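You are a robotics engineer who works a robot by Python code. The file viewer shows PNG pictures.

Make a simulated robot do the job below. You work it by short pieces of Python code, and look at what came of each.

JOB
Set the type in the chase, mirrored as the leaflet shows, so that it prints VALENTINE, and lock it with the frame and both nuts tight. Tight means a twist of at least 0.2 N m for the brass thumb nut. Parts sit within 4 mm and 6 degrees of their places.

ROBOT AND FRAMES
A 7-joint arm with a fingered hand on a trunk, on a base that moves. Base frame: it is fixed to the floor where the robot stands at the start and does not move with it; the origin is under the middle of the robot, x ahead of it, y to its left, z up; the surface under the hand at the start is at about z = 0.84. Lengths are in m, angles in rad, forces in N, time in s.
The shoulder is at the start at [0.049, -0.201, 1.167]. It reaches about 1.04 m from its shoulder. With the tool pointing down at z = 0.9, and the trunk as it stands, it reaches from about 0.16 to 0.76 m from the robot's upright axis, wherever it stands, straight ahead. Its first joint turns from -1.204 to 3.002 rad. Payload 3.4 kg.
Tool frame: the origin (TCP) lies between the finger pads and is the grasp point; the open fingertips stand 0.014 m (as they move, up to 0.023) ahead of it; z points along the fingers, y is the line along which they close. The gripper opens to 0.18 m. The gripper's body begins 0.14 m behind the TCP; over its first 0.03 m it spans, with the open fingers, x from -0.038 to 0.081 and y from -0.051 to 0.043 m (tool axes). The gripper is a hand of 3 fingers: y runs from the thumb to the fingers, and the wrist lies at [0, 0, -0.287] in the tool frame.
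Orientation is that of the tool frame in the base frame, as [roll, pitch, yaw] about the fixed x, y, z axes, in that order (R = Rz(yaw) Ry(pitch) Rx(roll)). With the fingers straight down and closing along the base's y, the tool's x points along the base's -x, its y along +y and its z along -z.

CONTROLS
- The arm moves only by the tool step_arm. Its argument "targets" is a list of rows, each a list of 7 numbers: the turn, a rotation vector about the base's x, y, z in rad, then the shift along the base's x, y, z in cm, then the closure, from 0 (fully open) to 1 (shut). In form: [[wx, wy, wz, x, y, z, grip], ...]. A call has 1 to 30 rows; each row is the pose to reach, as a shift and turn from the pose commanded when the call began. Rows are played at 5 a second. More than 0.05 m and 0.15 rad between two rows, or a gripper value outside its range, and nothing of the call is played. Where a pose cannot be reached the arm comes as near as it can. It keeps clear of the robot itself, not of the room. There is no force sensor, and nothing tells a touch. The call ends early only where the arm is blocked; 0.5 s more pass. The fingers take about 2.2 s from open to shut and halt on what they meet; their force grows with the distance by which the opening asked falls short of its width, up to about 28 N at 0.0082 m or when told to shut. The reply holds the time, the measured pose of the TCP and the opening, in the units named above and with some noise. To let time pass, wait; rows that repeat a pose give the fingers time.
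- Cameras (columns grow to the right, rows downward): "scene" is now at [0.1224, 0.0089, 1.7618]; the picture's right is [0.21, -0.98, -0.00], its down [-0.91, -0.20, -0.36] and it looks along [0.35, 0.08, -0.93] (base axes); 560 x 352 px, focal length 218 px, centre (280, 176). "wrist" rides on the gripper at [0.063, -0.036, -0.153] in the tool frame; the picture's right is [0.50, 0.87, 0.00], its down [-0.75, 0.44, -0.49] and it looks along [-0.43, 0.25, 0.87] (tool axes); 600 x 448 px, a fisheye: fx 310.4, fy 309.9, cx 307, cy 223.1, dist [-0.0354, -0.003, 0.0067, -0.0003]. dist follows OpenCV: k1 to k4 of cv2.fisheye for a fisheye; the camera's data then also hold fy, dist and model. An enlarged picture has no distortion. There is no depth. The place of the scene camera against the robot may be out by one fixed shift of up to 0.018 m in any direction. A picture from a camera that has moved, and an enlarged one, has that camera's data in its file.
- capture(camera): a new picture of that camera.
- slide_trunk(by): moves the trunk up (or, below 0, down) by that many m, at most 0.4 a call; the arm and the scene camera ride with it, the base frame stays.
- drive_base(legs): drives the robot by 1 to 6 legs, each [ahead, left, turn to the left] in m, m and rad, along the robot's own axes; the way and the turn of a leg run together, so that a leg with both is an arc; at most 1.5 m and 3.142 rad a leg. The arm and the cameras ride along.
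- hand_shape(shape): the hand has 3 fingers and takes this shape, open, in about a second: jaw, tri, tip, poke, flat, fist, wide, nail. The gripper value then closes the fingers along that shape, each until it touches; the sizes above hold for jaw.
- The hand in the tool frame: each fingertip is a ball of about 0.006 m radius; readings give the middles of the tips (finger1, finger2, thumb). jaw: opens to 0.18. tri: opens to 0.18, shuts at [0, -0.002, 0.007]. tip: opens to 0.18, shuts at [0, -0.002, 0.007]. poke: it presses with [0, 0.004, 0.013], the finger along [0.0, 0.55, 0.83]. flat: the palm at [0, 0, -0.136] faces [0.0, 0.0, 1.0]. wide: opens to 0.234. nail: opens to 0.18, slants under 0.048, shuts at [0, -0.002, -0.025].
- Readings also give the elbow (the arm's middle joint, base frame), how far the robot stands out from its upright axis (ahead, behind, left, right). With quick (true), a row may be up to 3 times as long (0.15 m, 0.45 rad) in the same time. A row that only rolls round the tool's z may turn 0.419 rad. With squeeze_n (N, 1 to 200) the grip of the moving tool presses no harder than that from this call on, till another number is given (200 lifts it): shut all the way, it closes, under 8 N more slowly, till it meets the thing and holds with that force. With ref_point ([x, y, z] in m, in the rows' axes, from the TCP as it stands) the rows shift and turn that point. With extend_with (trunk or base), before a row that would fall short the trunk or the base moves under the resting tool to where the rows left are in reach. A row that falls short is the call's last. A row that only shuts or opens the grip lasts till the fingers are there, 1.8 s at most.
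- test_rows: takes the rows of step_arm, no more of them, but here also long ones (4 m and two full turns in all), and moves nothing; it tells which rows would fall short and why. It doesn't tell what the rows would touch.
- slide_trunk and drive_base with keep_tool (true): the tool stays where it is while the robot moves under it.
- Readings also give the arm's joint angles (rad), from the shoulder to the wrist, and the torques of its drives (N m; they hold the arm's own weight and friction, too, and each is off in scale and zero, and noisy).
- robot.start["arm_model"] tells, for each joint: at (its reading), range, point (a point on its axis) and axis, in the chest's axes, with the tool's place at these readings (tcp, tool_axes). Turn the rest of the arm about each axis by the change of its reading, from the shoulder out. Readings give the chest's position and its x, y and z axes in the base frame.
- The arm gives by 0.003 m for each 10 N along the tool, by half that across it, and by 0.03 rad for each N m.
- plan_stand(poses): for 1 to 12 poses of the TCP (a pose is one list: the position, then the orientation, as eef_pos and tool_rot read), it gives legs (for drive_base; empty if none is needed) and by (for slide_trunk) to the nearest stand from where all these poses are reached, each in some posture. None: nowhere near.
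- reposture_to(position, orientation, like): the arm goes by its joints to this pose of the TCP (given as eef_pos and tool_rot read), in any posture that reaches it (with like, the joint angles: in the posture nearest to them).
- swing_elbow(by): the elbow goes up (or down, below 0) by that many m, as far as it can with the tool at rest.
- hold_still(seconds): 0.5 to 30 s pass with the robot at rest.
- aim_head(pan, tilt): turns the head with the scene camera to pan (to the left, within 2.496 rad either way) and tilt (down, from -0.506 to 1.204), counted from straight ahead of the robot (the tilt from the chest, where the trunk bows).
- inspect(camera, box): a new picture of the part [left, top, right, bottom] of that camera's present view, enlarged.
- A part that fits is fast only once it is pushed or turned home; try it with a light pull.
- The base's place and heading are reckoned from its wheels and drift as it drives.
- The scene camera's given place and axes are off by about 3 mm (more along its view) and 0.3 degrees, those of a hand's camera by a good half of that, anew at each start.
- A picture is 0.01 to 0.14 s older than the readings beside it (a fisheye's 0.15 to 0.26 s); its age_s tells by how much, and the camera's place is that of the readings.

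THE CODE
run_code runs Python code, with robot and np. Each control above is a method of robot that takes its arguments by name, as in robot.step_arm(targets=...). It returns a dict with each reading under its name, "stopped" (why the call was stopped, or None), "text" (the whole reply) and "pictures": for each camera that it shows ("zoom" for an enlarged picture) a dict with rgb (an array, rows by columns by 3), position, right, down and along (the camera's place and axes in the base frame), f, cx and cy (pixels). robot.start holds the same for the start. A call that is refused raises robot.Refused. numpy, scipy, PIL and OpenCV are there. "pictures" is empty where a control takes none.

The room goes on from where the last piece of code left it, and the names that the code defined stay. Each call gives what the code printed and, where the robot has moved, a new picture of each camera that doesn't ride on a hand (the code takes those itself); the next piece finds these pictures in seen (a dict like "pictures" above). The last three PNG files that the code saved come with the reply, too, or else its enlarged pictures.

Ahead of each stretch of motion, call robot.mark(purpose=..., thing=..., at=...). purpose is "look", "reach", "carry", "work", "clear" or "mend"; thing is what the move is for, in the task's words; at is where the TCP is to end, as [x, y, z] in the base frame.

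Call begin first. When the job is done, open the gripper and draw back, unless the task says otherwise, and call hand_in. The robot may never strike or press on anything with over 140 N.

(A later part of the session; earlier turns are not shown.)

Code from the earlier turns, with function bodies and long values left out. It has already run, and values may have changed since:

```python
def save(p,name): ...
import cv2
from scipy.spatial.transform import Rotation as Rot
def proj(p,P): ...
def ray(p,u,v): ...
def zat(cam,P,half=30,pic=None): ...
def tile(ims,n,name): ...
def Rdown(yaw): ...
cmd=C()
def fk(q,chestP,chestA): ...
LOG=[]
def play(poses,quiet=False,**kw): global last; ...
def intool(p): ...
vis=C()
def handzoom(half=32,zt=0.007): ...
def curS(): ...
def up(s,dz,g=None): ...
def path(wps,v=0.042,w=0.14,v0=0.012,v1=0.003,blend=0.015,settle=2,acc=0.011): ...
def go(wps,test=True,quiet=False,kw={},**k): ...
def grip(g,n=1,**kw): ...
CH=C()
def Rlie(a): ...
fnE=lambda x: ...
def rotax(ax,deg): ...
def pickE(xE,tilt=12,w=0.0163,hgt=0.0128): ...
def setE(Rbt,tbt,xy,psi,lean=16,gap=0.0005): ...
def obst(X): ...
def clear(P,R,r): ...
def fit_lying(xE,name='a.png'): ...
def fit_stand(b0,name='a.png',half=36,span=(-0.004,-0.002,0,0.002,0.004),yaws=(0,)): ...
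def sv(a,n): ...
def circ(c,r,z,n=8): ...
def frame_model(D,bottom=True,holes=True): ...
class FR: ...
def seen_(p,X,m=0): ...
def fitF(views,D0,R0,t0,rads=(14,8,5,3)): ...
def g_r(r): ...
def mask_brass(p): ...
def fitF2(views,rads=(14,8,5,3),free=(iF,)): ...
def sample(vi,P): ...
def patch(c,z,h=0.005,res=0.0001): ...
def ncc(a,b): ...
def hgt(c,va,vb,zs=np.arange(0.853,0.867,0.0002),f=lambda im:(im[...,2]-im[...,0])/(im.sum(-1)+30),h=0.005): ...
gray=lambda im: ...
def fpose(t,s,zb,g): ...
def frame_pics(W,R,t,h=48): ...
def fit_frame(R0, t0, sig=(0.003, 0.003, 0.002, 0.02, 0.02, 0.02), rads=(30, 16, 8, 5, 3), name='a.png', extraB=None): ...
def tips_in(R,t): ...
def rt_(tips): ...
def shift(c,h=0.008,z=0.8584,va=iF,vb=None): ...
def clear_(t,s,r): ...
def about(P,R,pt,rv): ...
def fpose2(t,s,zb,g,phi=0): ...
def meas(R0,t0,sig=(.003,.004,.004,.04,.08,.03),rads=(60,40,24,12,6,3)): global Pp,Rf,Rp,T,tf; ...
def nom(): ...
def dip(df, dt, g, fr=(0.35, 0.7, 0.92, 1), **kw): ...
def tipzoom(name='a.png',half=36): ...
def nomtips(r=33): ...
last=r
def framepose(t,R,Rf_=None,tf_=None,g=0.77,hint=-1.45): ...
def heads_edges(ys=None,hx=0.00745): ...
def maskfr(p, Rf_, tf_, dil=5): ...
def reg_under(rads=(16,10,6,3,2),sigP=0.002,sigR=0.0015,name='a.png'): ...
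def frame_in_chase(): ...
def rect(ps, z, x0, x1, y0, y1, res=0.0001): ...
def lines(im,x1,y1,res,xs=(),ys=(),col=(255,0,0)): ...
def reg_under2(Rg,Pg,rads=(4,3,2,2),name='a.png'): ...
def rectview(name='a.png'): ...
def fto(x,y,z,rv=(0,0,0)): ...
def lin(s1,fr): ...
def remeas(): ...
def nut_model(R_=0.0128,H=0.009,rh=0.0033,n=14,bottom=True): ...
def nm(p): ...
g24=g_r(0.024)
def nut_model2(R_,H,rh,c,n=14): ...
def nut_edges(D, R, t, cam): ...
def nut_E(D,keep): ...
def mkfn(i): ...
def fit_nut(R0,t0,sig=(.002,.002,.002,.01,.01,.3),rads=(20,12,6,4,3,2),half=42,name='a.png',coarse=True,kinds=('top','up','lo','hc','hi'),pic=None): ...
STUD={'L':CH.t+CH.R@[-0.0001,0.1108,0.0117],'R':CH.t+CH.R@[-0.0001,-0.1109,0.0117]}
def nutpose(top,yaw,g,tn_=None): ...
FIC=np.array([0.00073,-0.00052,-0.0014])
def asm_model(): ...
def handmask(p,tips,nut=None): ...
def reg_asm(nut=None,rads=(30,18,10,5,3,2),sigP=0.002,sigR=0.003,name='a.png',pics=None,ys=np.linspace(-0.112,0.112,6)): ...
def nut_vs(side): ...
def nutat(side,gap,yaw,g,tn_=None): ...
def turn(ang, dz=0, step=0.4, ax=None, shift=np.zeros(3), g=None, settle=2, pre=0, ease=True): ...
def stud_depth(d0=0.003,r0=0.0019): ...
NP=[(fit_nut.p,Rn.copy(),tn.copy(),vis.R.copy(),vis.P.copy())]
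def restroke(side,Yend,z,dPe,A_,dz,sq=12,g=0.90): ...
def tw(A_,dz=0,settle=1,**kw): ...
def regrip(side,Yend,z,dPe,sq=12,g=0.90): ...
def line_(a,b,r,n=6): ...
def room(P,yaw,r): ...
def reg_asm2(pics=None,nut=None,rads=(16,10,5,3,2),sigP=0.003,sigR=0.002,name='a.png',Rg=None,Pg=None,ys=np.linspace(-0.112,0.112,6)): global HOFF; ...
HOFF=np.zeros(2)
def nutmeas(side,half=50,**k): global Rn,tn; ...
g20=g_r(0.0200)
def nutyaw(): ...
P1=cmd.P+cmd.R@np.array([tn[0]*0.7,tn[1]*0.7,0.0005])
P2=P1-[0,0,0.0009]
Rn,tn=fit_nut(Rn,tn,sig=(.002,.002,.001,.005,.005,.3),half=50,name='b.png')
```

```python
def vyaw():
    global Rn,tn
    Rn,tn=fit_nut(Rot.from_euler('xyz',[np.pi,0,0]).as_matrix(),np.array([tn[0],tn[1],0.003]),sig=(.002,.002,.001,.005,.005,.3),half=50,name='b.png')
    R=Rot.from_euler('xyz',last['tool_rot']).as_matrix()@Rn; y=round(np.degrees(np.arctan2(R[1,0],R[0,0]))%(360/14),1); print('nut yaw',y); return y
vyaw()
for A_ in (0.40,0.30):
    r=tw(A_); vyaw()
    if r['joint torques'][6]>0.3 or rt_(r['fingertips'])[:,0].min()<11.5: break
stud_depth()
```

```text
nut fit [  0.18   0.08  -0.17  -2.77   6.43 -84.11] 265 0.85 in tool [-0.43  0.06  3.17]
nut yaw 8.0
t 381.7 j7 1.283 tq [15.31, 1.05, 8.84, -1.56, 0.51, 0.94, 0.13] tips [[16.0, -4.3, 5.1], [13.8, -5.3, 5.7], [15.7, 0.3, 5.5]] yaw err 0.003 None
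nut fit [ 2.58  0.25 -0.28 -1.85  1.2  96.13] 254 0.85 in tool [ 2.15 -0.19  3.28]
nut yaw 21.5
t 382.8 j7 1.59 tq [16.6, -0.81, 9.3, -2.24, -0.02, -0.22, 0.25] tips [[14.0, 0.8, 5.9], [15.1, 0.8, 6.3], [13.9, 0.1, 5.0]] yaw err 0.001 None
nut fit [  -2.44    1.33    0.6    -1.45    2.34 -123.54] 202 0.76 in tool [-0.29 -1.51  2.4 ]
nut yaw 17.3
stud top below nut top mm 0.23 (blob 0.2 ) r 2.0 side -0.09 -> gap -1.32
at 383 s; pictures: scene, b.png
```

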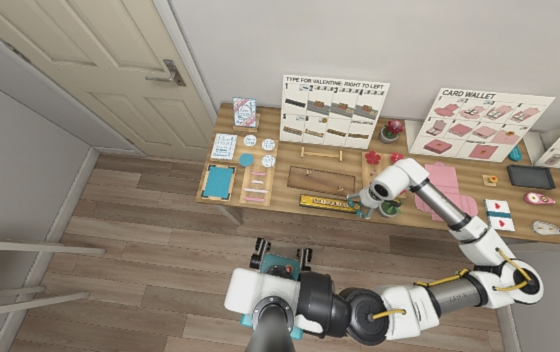

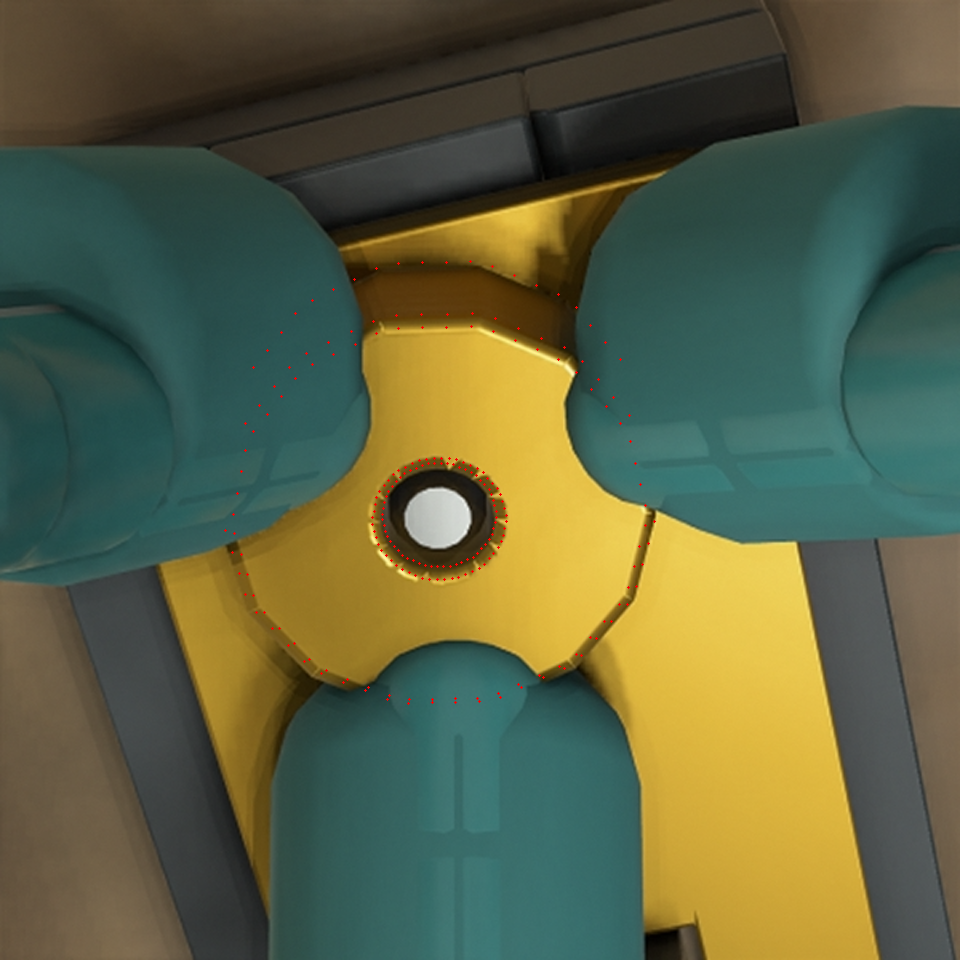

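```python
r=tw(0.30); vyaw(); stud_depth()
```

```text
t 383.9 j7 1.888 tq [15.64, -0.07, 8.47, -1.44, 0.39, 0.65, 0.03] tips [[13.5, -0.9, 7.1], [12.7, -3.4, 4.8], [12.1, -0.1, 5.5]] yaw err -0.003 None
nut fit [  0.82  -1.29  -0.71  -0.69  -0.32 120.53] 212 0.86 in tool [ 0.53 -0.22  3.71]
nut yaw 13.9
stud top below nut top mm 0.15 (blob 0.2 ) r 2.0 side -0.11 -> gap -1.4
at 384 s; pictures: scene, b.png
```

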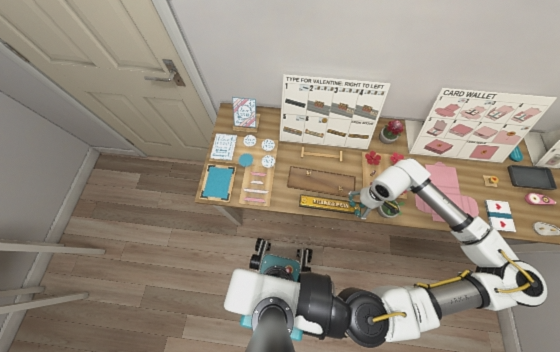

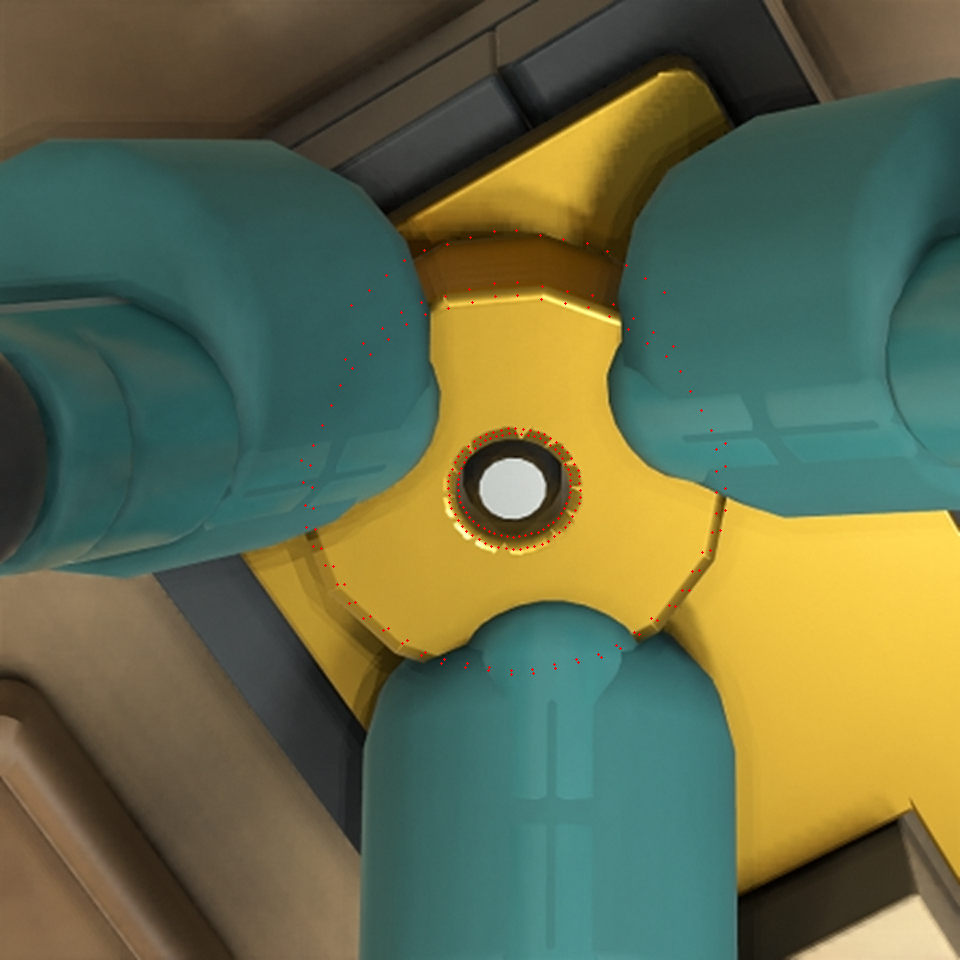

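```python
r=grip(g_r(0.022),2,quiet=True); print('open',last['time_s'],last['joint torques'],last['eef_pos'],rt_(last['fingertips']).tolist())
tn=np.zeros(3); vyaw(); stud_depth(); pR=fit_nut.p
def crop_hole(p,t,h=55,k=6):
    u,v=proj(p,t); M=np.array([[k,0,h*k-k*u],[0,k,h*k-k*v]],float); return cv2.warpAffine(np.array(p['rgb']).astype(np.uint8),M,(2*h*k,2*h*k),flags=cv2.INTER_CUBIC)
tile([crop_hole(NP[-1][0],NP[-1][2]),crop_hole(pR,tn)],2,'a.png')
```

```text
open 385.3 [14.66, -0.91, 7.99, -1.05, 0.71, 0.15, -0.08] [0.4001, -0.0669, 0.8754] [[21.9, 0.7, 7.0], [21.2, -1.1, 6.8], [19.9, -0.7, 6.8]]
nut fit [   0.45    0.09   -1.08    2.26   13.01 -127.78] 282 0.82 in tool [ 0.45 -0.09  4.08]
nut yaw 25.4
stud top below nut top mm 0.03 (blob 0.0 ) r 2.0 side -0.11 -> gap -1.52
at 385 s; pictures: scene, b.png, a.png
```

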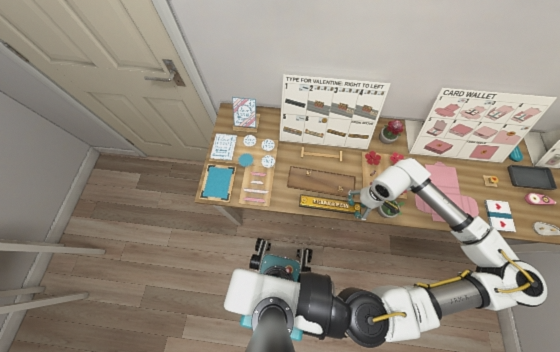

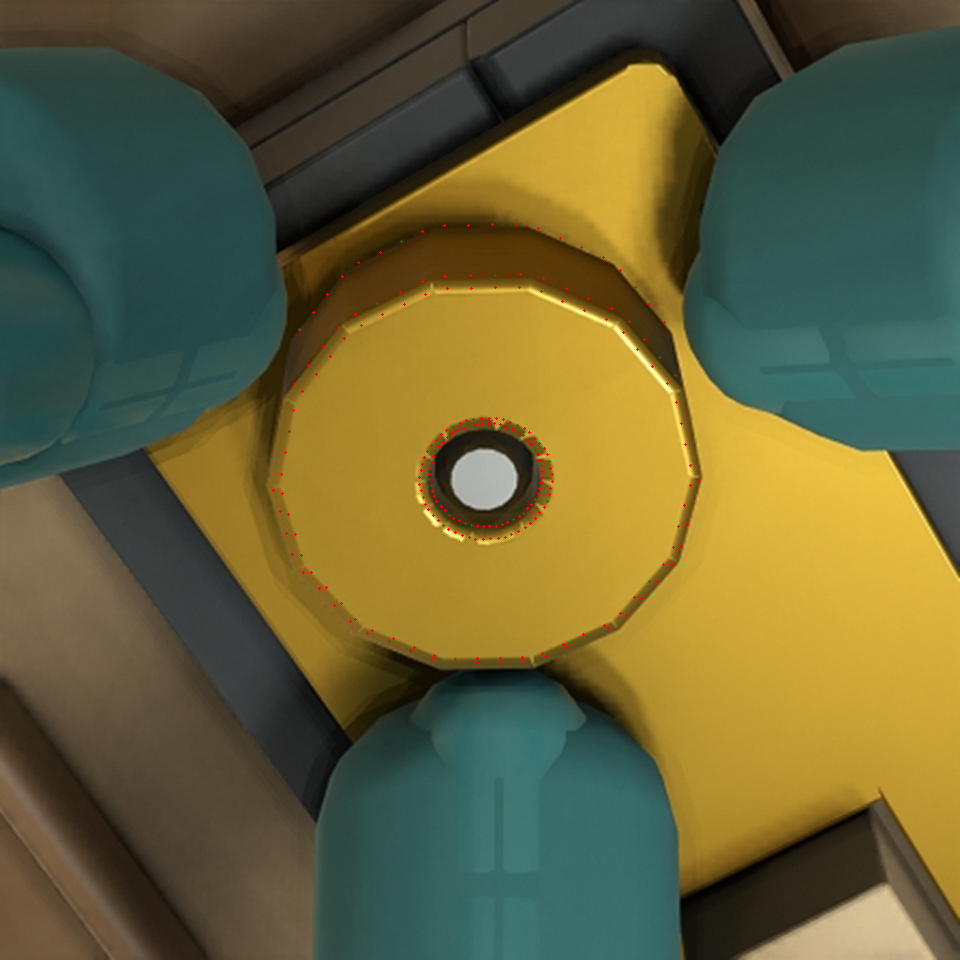

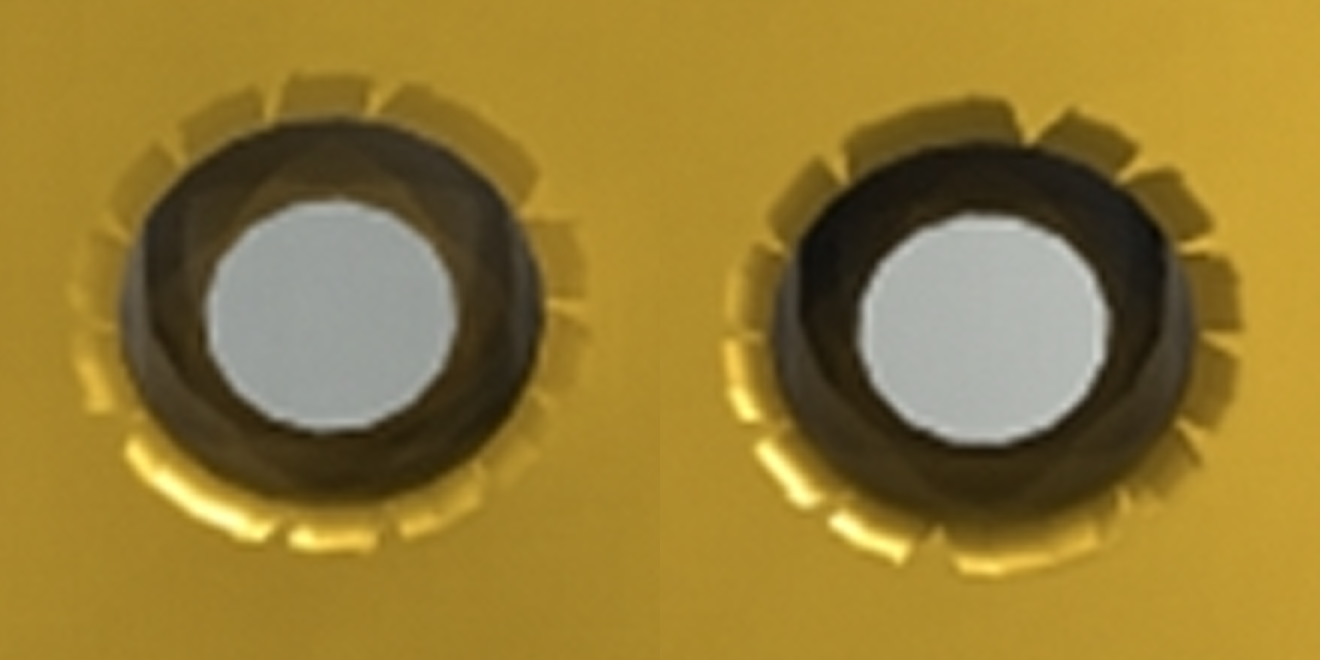

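```python
P1=cmd.P+cmd.R@np.array([0.0002,-0.0003,-0.0002])
r=play([(P1,cmd.R,g20)]*2,quiet=True); print('near',last['joint torques'],last['eef_pos'],rt_(last['fingertips']).tolist())
r=grip(0.915,1,quiet=True,squeeze_n=22); print('shut',last['joint torques'],last['eef_pos'],rt_(last['fingertips']).tolist())
H0=handzoom(half=50); shots=[H0]
if rt_(r['fingertips'])[:,0].min()>13 and np.ptp(rt_(r['fingertips'])[:,0])<3.5:
    r=tw(0.41,dz=0.0011,settle=2); shots.append(handzoom(half=50))
tile([np.array(s_['rgb']).astype(np.uint8) for s_ in shots],3,'a.png')
```

```text
near [13.74, -0.47, 7.06, -0.92, 0.56, 0.32, -0.15] [0.4, -0.0684, 0.8761] [[20.6, 0.8, 6.6], [19.4, -0.1, 6.2], [19.7, 0.2, 6.6]]
shut [13.12, -0.14, 6.59, 0.07, 1.09, 1.06, -0.14] [0.4012, -0.0679, 0.8747] [[14.6, -0.1, 5.9], [14.3, 2.7, 6.2], [11.4, -0.1, 5.2]]
at 388 s; pictures: scene, a.png
```

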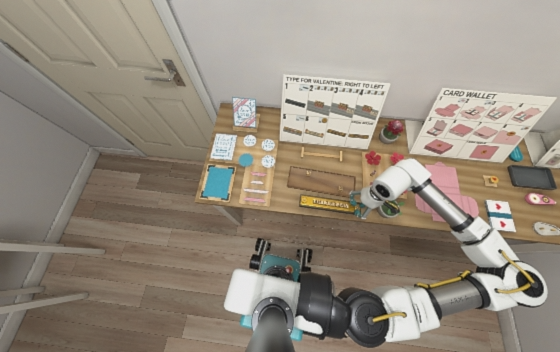

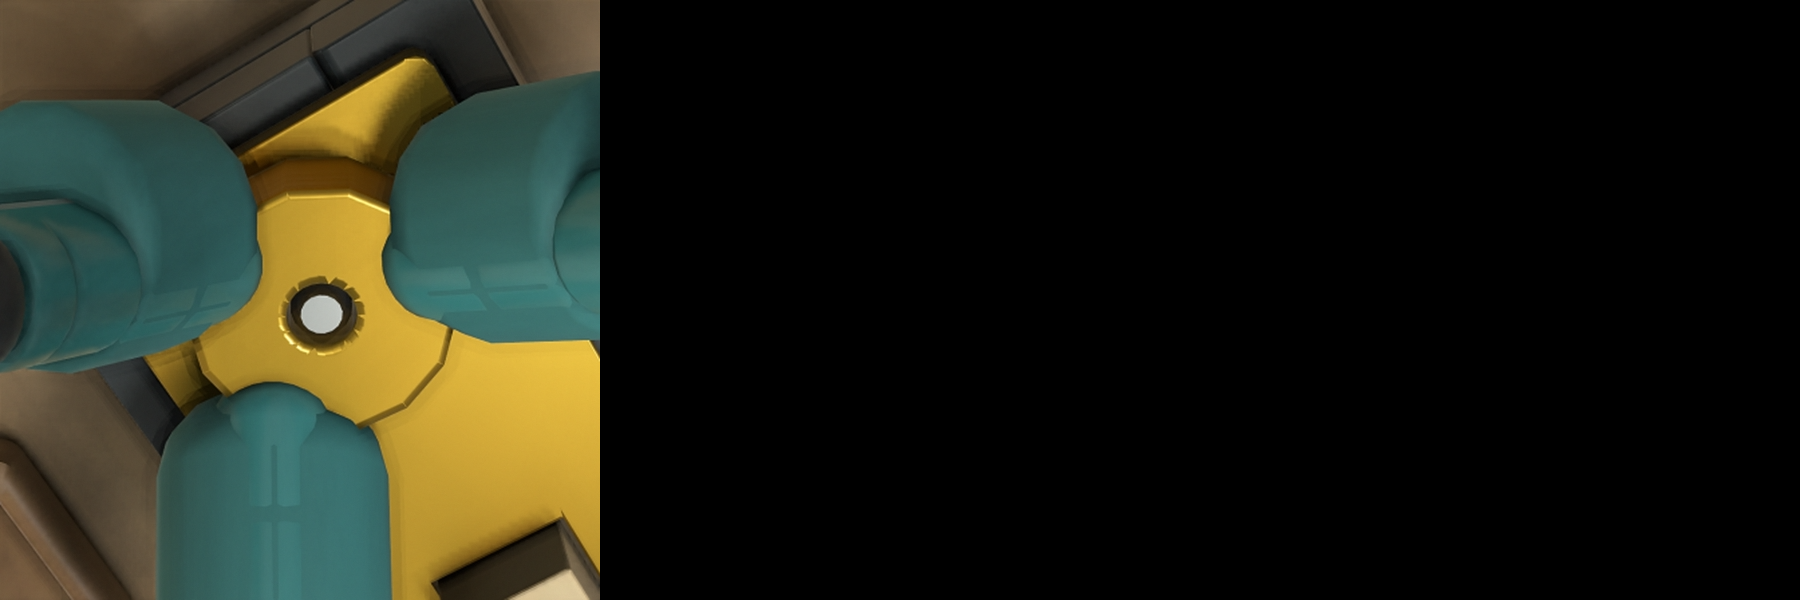

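```python
r=tw(0.41,dz=-0.0009,settle=2); shots.append(handzoom(half=50))
tile([np.array(s_['rgb']).astype(np.uint8) for s_ in shots],3,'a.png')
```

```text
t 389.4 j7 2.297 tq [11.75, -2.21, 6.04, 0.64, 2.31, 0.31, 0.01] tips [[16.1, -3.9, 6.4], [9.8, -1.8, 6.7], [9.7, -0.5, 4.4]] yaw err -0.002 None
at 389 s; pictures: scene, a.png
```

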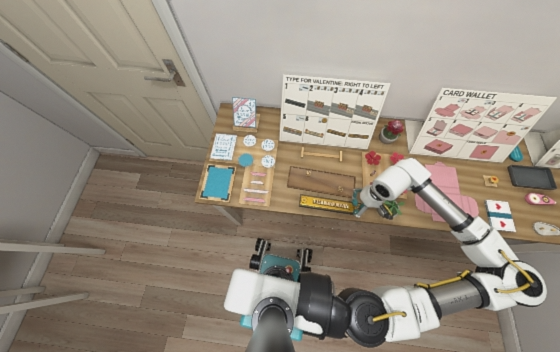

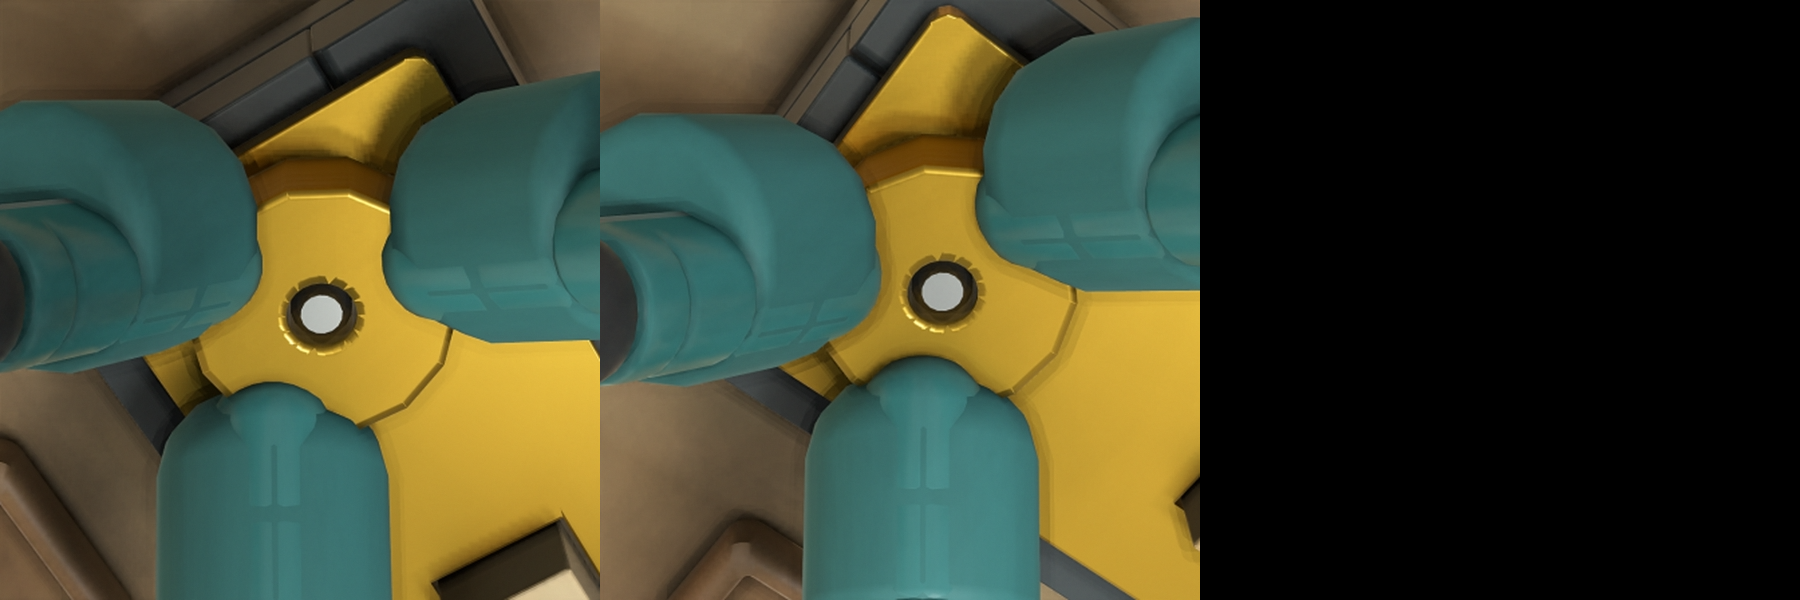

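```python
AM=robot.start['arm_model']
def jac(r):
    q=np.array(r['joint angles']); cP=np.array(r['chest position']); cA=r['chest axes']; P,R,_=fk(q,cP,cA); J=np.zeros((6,7))
    for i in range(7):
        q2=q.copy(); q2[i]+=1e-5; P2,R2,_=fk(q2,cP,cA); J[:3,i]=(P2-P)/1e-5; J[3:,i]=Rot.from_matrix(R2@R.T).as_rotvec()/1e-5
    return J
sd=np.array([0.45,0.5,0.3,0.25,0.08,0.07,0.03])
def wrench(r,base):
    J=jac(r); Aj=J[[0,1,2,5]].T/sd[:,None]; w=np.linalg.lstsq(Aj,(np.array(r['joint torques'])-base)/sd,rcond=None)[0]; return w,np.sqrt(np.diag(np.linalg.inv(Aj.T@Aj)))
bL=np.array([21.85,-1.9,8.85,-1.25,0.96,0.03,-0.067]); bR=np.array([15.75,-1.4,8.7,-0.92,0.9,0.04,-0.067])
for r_ in LOG:
    t_=r_['time_s']
    if 303<t_<320 or t_>360:
        w,s_=wrench(r_,bL if t_<320 else bR); print(t_,'j7',r_['joint angles'][6],'F(hand on thing)',w[:3].round(1),'Mz',round(w[3],2),'z',r_['eef_pos'][2],'r',rt_(r_['fingertips'])[:,0].tolist(),'zt',rt_(r_['fingertips'])[:,2].tolist())
print(s_)
```

```text
303.2 j7 -2.171 F(hand on thing) [0. 0. 0.] Mz 0.04 z 0.8775 r [22.3, 21.2, 22.8] zt [6.7, 7.1, 7.2]
304.5 j7 -2.169 F(hand on thing) [ 1.5 -1.   1.5] Mz -0.02 z 0.8755 r [15.8, 16.1, 14.7] zt [6.7, 5.5, 6.2]
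306.0 j7 -0.963 F(hand on thing) [ 0.4 -1.9  1.4] Mz -0.01 z 0.8755 r [15.5, 16.1, 14.7] zt [6.2, 5.5, 6.2]
307.4 j7 0.239 F(hand on thing) [-3.6 -0.5  0. ] Mz -0.07 z 0.8751 r [15.5, 16.5, 13.4] zt [6.2, 7.2, 5.9]
308.9 j7 1.433 F(hand on thing) [-1.8  2.3  1.3] Mz -0.12 z 0.8759 r [15.5, 16.5, 13.4] zt [6.2, 7.2, 5.9]
310.3 j7 2.625 F(hand on thing) [-1.1  0.4  3.7] Mz -0.23 z 0.8757 r [14.9, 13.6, 15.6] zt [7.0, 6.2, 6.2]
311.8 j7 2.628 F(hand on thing) [ 0.   0.  -0.4] Mz -0.01 z 0.8761 r [21.9, 22.2, 22.6] zt [7.6, 7.0, 6.4]
313.6 j7 1.03 F(hand on thing) [ 0.4 -0.1 -0.5] Mz 0.03 z 0.8751 r [22.8, 23.3, 22.6] zt [6.8, 6.9, 6.4]
314.6 j7 1.031 F(hand on thing) [-0.1 -1.2  2.5] Mz -0.03 z 0.8743 r [15.9, 15.0, 14.0] zt [6.0, 5.2, 5.1]
315.7 j7 1.381 F(hand on thing) [ 0.9 -4.1  3.5] Mz -0.21 z 0.8752 r [15.0, 11.9, 16.0] zt [5.8, 5.1, 4.9]
316.8 j7 1.67 F(hand on thing) [ 1.4 -1.8  3.4] Mz -0.29 z 0.8748 r [14.3, 12.9, 16.0] zt [6.2, 5.8, 4.9]
317.9 j7 2.026 F(hand on thing) [ 0.2 -3.2  0.4] Mz -0.46 z 0.8747 r [11.8, 13.6, 18.7] zt [4.9, 6.3, 6.1]
319.2 j7 2.033 F(hand on thing) [-0.  -0.2  0.7] Mz -0.02 z 0.8753 r [17.0, 19.1, 21.0] zt [5.8, 5.7, 5.6]
363.3 j7 -2.859 F(hand on thing) [ 0.  -0.1 -0.7] Mz 0.04 z 0.877 r [22.2, 22.5, 22.6] zt [7.5, 7.1, 7.2]
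364.5 j7 -2.857 F(hand on thing) [2.8 1.4 0.9] Mz -0.02 z 0.8748 r [15.6, 11.8, 18.9] zt [5.3, 4.8, 6.4]
368.2 j7 2.889 F(hand on thing) [ 2.1 -2.7  0.2] Mz -0.23 z 0.8759 r [12.4, 12.3, 16.1] zt [5.4, 5.6, 6.2]
369.8 j7 2.896 F(hand on thing) [ 0.   0.  -0.9] Mz 0.02 z 0.8764 r [24.1, 22.7, 23.8] zt [7.4, 7.1, 7.2]
372.0 j7 0.482 F(hand on thing) [ 0.1 -1.5 -3.2] Mz 0.08 z 0.8761 r [22.8, 23.3, 23.0] zt [7.0, 7.8, 7.0]
372.7 j7 0.483 F(hand on thing) [ 0.4 -0.7 -0.3] Mz -0.02 z 0.8764 r [22.8, 23.0, 23.0] zt [7.0, 8.2, 7.0]
374.0 j7 0.485 F(hand on thing) [-0.1  0.1  0.8] Mz 0.01 z 0.8768 r [20.7, 22.0, 20.6] zt [8.5, 7.9, 7.3]
375.3 j7 0.483 F(hand on thing) [-3.6 -0.4  0.3] Mz -0.0 z 0.8756 r [12.7, 14.6, 10.5] zt [6.4, 6.5, 4.5]
376.2 j7 0.883 F(hand on thing) [-4.1  0.  -4.5] Mz -0.24 z 0.8776 r [13.5, 14.3, 8.7] zt [6.7, 7.2, 2.9]
377.8 j7 0.887 F(hand on thing) [-0.1  0.1  1. ] Mz -0.06 z 0.8762 r [22.3, 21.9, 22.8] zt [7.2, 6.1, 7.2]
379.3 j7 0.888 F(hand on thing) [ 0.4 -0.4 -0.3] Mz 0.01 z 0.8762 r [17.6, 18.4, 18.7] zt [6.2, 7.1, 6.2]
380.6 j7 0.888 F(hand on thing) [-1.   0.9  0.4] Mz 0.0 z 0.8759 r [14.2, 16.3, 15.0] zt [6.4, 6.5, 5.9]
381.7 j7 1.283 F(hand on thing) [-0.7 -3.5  1.1] Mz -0.2 z 0.875 r [16.0, 13.8, 15.7] zt [5.1, 5.7, 5.5]
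382.8 j7 1.59 F(hand on thing) [ 3.  -1.2 -0.3] Mz -0.32 z 0.8746 r [14.0, 15.1, 13.9] zt [5.9, 6.3, 5.0]
383.9 j7 1.888 F(hand on thing) [-0.  -2.7 -0.1] Mz -0.1 z 0.8746 r [13.5, 12.7, 12.1] zt [7.1, 4.8, 5.5]
385.3 j7 1.89 F(hand on thing) [-0.1 -0.4 -2.3] Mz 0.01 z 0.8754 r [21.9, 21.2, 19.9] zt [7.0, 6.8, 6.8]
386.9 j7 1.885 F(hand on thing) [-0.5 -0.9 -4.7] Mz 0.08 z 0.8761 r [20.6, 19.4, 19.7] zt [6.6, 6.2, 6.6]
388.2 j7 1.885 F(hand on thing) [-3.5 -1.8 -3.8] Mz 0.07 z 0.8747 r [14.6, 14.3, 11.4] zt [5.9, 6.2, 5.2]
389.4 j7 2.297 F(hand on thing) [-5.2  3.  -5.4] Mz -0.08 z 0.8778 r [16.1, 9.8, 9.7] zt [6.4, 6.7, 4.4]
[0.24596002 0.26446581 0.70554415 0.02978273]
at 389 s; pictures: none, as the robot has not moved
```

```python
robot.mark(purpose='clear',thing='second brass thumb nut',at=[float(v) for v in cmd.P+[0,0,0.04]])
P0=cmd.P.copy()
r=play([(P0+[0,0,dz/1000],cmd.R,g24) for dz in (0.3,0.7,1.2,1.6,2.5,5,10,18,27,33,35,35,35)])
vis.dR=Rot.from_rotvec([0,-0.002,-0.025]).as_matrix(); vis.dP=np.array([0.0015,-0.0045,0.0015])
W=robot.capture(camera='wrist')['pictures']['wrist']; save(W,'w.png')
FIC[:]=0; HOFF[:]=[0,0.0004]
R_=vis.dR.T@cmd.R; P_=cmd.P-vis.dP
Rn,tn=fit_nut(Rot.from_euler('xyz',[np.pi,0,0]).as_matrix(),R_.T@(STUD['R']+[0,0,0.0018]-P_),sig=(.003,.003,.001,.005,.005,.3),half=50,name='b.png')
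Pg=STUD['R']+[0,0,0.0018]-R_@tn
reg_asm2(nut=(Rn,tn),name='a.png',rads=(20,16,10,5,3,2),Pg=Pg,Rg=R_); nut_vs('R')
```

```text
t 393.2 stop None pos [0.3999, -0.0666, 0.9088] rot [3.14, -0.002, -2.981] w 0.0362 
 tips [[0.0209, 0.0122, 0.0067], [-0.0207, 0.012, 0.0067], [0.0003, -0.0239, 0.007]] 
 q [1.695, 1.251, -1.511, 2.135, -1.518, 1.642, 2.297] tq [16.88, -2.57, 8.92, -1.04, 1.09, 0.12, -0.04] 
 cmd [ 0.4015 -0.0689  0.9117] [-3.142  0.    -2.978] 0.802 chest [0.0316, 0.1911, 1.169] elbow [0.1997, -0.3564, 1.1736]
nut fit [   3.37   -0.55   -0.75   -5.46    7.69 -214.37] 333 0.91 in tool [ 2.83  0.72 38.15]
asm reg: shift mm [-0.04 -0.11 -0.74] mrad [2.4 3.1 5.3] frame [-0.25 -0.08 -0.43] heads [0.13 0.31] 555 0.47
vis [ 0.4034 -0.0644  0.9102] [ 3.1383 -0.0045 -2.948 ] cmd-vis mm [-1.87 -4.48  1.49] mrad [ -2.5  -5.  -30.3]
nut top from stud top (chase axes) mm [-0.16 -0.02  1.07] gap to frame -0.47 tilt mrad [-2.3 -9.1] yaw deg 173.5
at 393 s; pictures: scene, w.png, b.png, a.png
```

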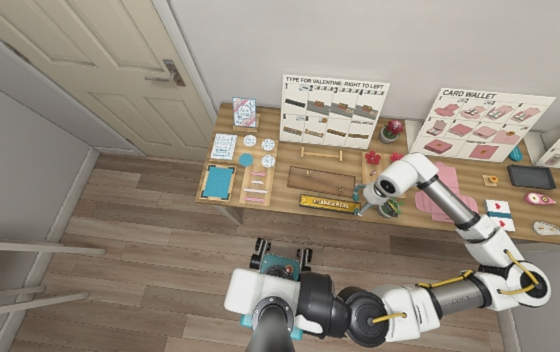

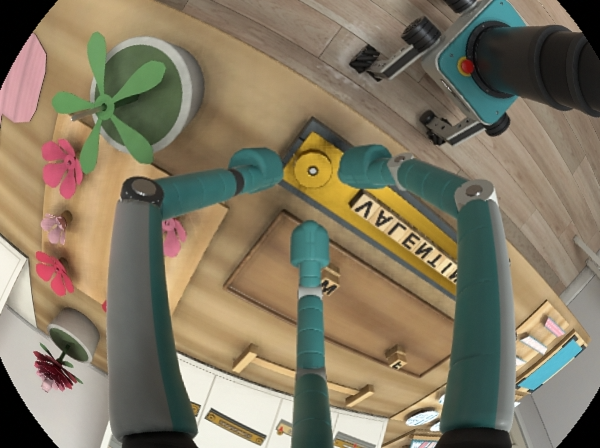

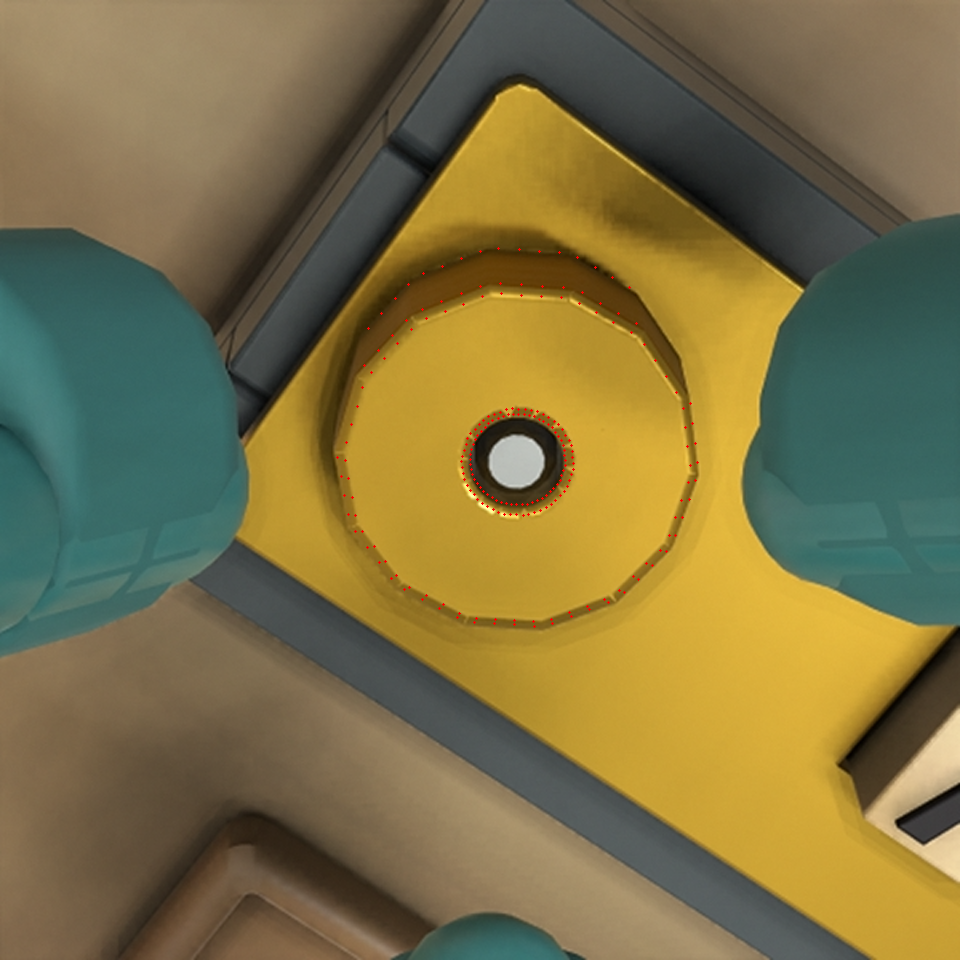

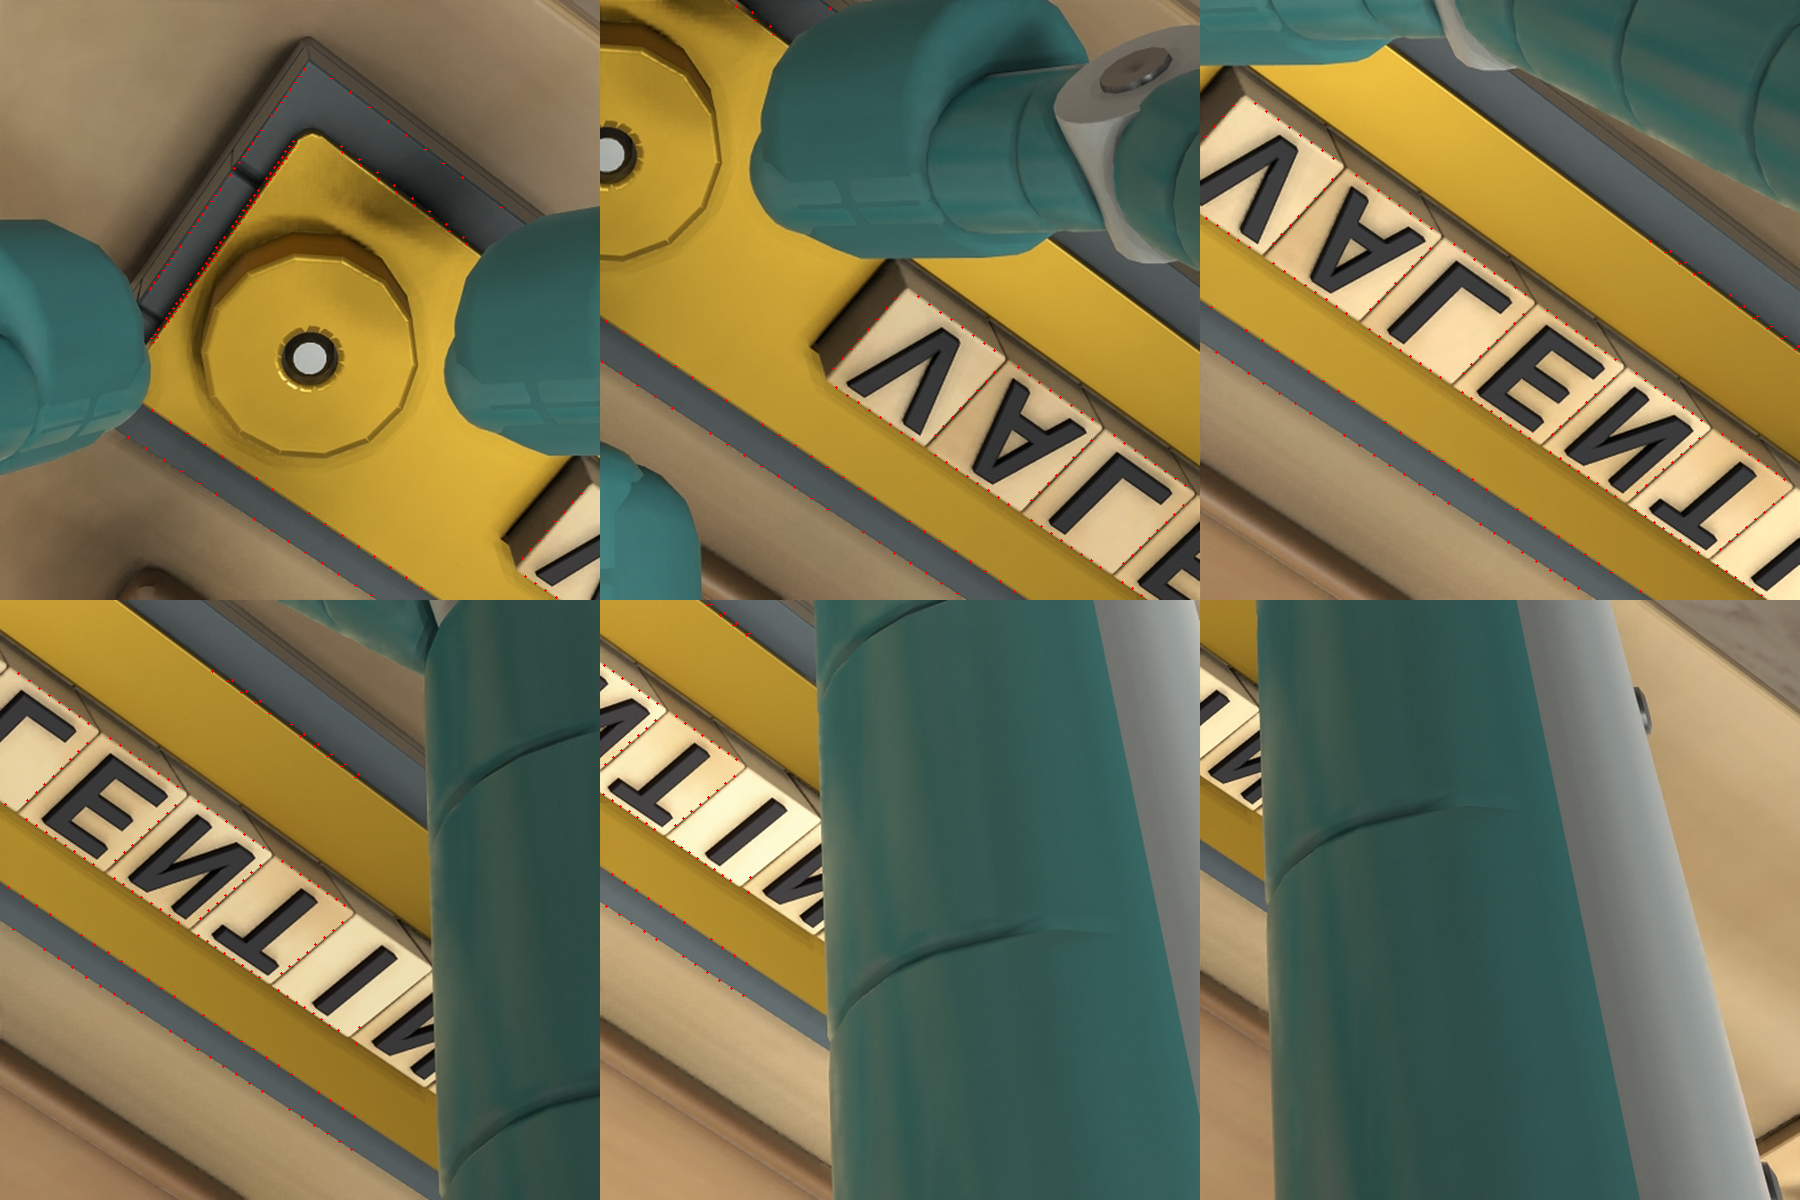

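```python
pN=fit_nut.p; tN=tn.copy()
def topview(p,t,yaw_tool,res=0.00005,half=0.016):
    # straightened view of the nut's top in world-aligned axes
    n=int(2*half/res); g=(np.arange(n)+.5)*res-half; Yv,Xv=np.meshgrid(-g,-g)
    Pw=np.stack([Xv,Yv,np.zeros_like(Xv)],-1)@Rdown(yaw_tool)+t; uv=proj(p,Pw).astype(np.float32)
    im=cv2.remap(np.asarray(p['rgb']).astype(np.uint8),uv[...,0],uv[...,1],cv2.INTER_CUBIC)
    for a in range(0,360,30):
        c,s=np.cos(np.radians(a)),np.sin(np.radians(a)); cv2.line(im,(int(n/2+100*c),int(n/2+100*s)),(int(n/2+120*c),int(n/2+120*s)),(255,0,0),1)
    return im
def holec(p,t):
    # centre by the bright stud top
    hsv=cv2.cvtColor(np.asarray(p['rgb']).astype(np.uint8),cv2.COLOR_RGB2HSV); m=((hsv[...,1]<40)&(hsv[...,2]>150)).astype(np.uint8)
    n,l,st,ce=cv2.connectedComponentsWithStats(m); c=proj(p,t); k=1+np.argmin(np.linalg.norm(ce[1:]-c,axis=1)+1e3*(st[1:,4]<400)); d=ray(p,*ce[k]); return p['position']+d*(t[2]-p['position'][2])/d[2]
y385=[r_ for r_ in LOG if r_['time_s']==385.3][0]['tool_rot'][2]
ims=[topview(pR,holec(pR,np.array([0,0,.004])),y385),topview(intool(shots[1]),holec(intool(shots[1]),np.array([0.002,0,.005])),last['tool_rot'][2]),topview(pN,holec(pN,tN),last['tool_rot'][2])]
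tile(ims,3,'a.png')
```

```text
at 393 s; pictures: a.png
```

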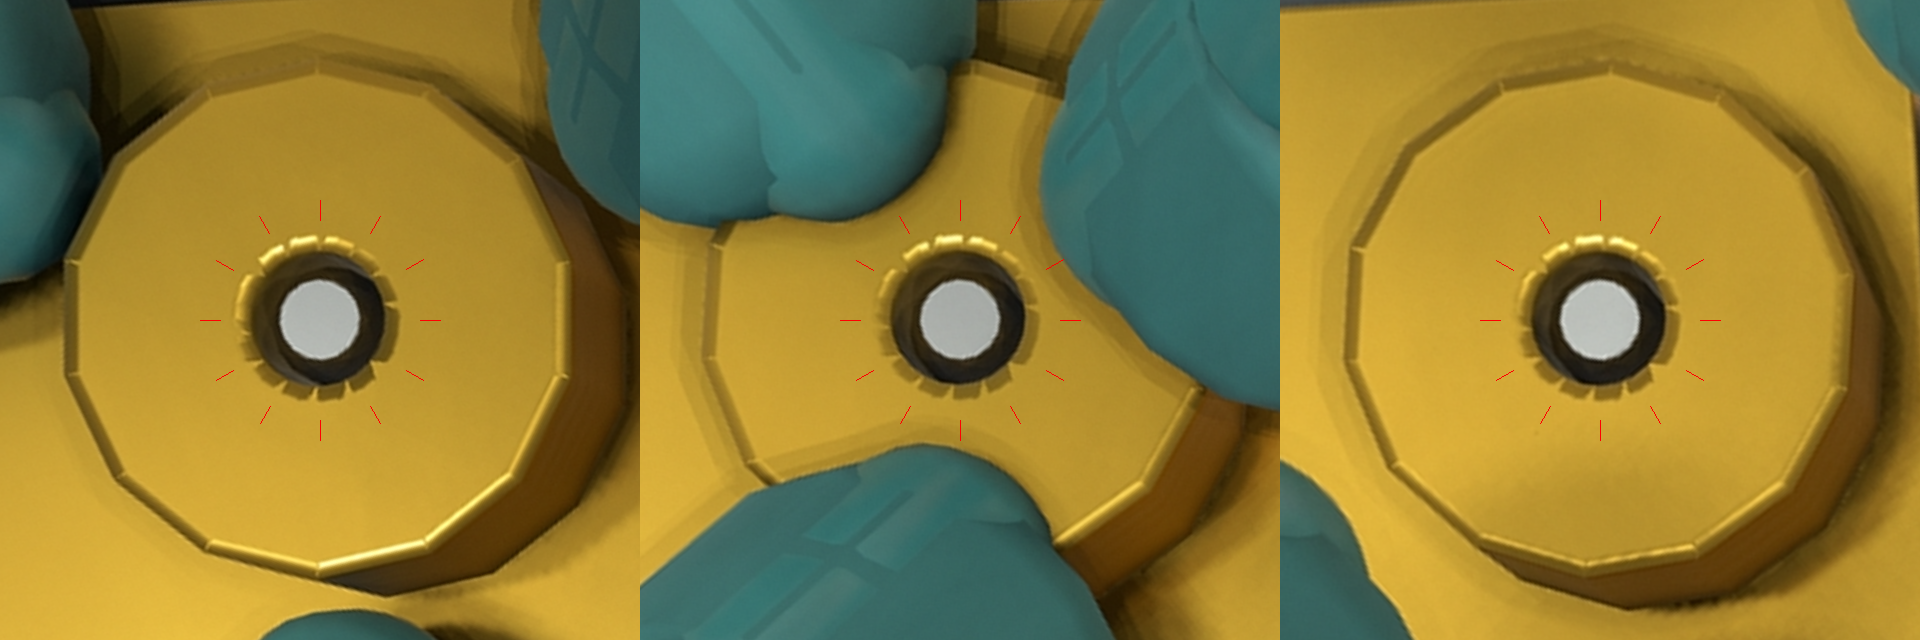

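```python
s0=curS(); sA=up(s0,0.055,0.70); sB=up(s0,0.17,0.25); sB[:2]+=[-0.01,0.0]
robot.mark(purpose='clear',thing='chase',at=[float(v) for v in sB[:3]])
Ss=path([sA,sB],settle=2); print([round(room(s[:3]-vis.dP,s[3],0.0062+0.09*(1-s[6]))[0]*1000) for s in Ss])
r=go([sA,sB],settle=2)
W=robot.capture(camera='wrist')['pictures']['wrist']; save(W,'w.png')
S=robot.capture(camera='scene')['pictures']['scene']
c=zat('scene',CH.t,half=47,pic=S); l=zat('scene',np.array([0.55,0.42,0.85]),half=55,pic=S); f_=zat('scene',np.array([0.52,-0.17,0.86]),half=47,pic=S); t_=zat('scene',np.array([0.54,0.08,0.85]),half=55,pic=S)
tile([cv2.resize(np.array(q['rgb']).astype(np.uint8),None,fx=1.6,fy=1.6,interpolation=cv2.INTER_CUBIC) for q in (c,l,f_,t_)],2,'a.png')
s0_=robot.start['pictures']['scene']; sv(np.hstack([cv2.resize(np.array(q['rgb']).astype(np.uint8),None,fx=1.7,fy=1.7,interpolation=cv2.INTER_CUBIC) for q in (s0_,S)]),'b.png')
```

```text
[33, 50, 62, 75, 90, 101, 109, 117, 123, 127, 129, 129, 129]
t 396.0 stop None pos [0.3899, -0.0684, 1.08] rot [3.14, -0.002, -2.981] w 0.136 
 tips [[0.0635, 0.0375, 0.0068], [-0.0648, 0.0371, 0.0077], [0.0001, -0.0741, 0.0079]] 
 q [1.899, 1.159, -1.304, 2.014, -1.258, 1.965, 2.34] tq [17.21, -5.3, 8.31, -3.26, 0.97, 0.18, -0.1] 
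 cmd [ 0.3915 -0.0689  1.0817] [-3.142  0.    -2.978] 0.25 chest [0.0294, 0.1922, 1.1762] elbow [0.2224, -0.3432, 1.2281]
at 396 s; pictures: scene, w.png, a.png, b.png
```

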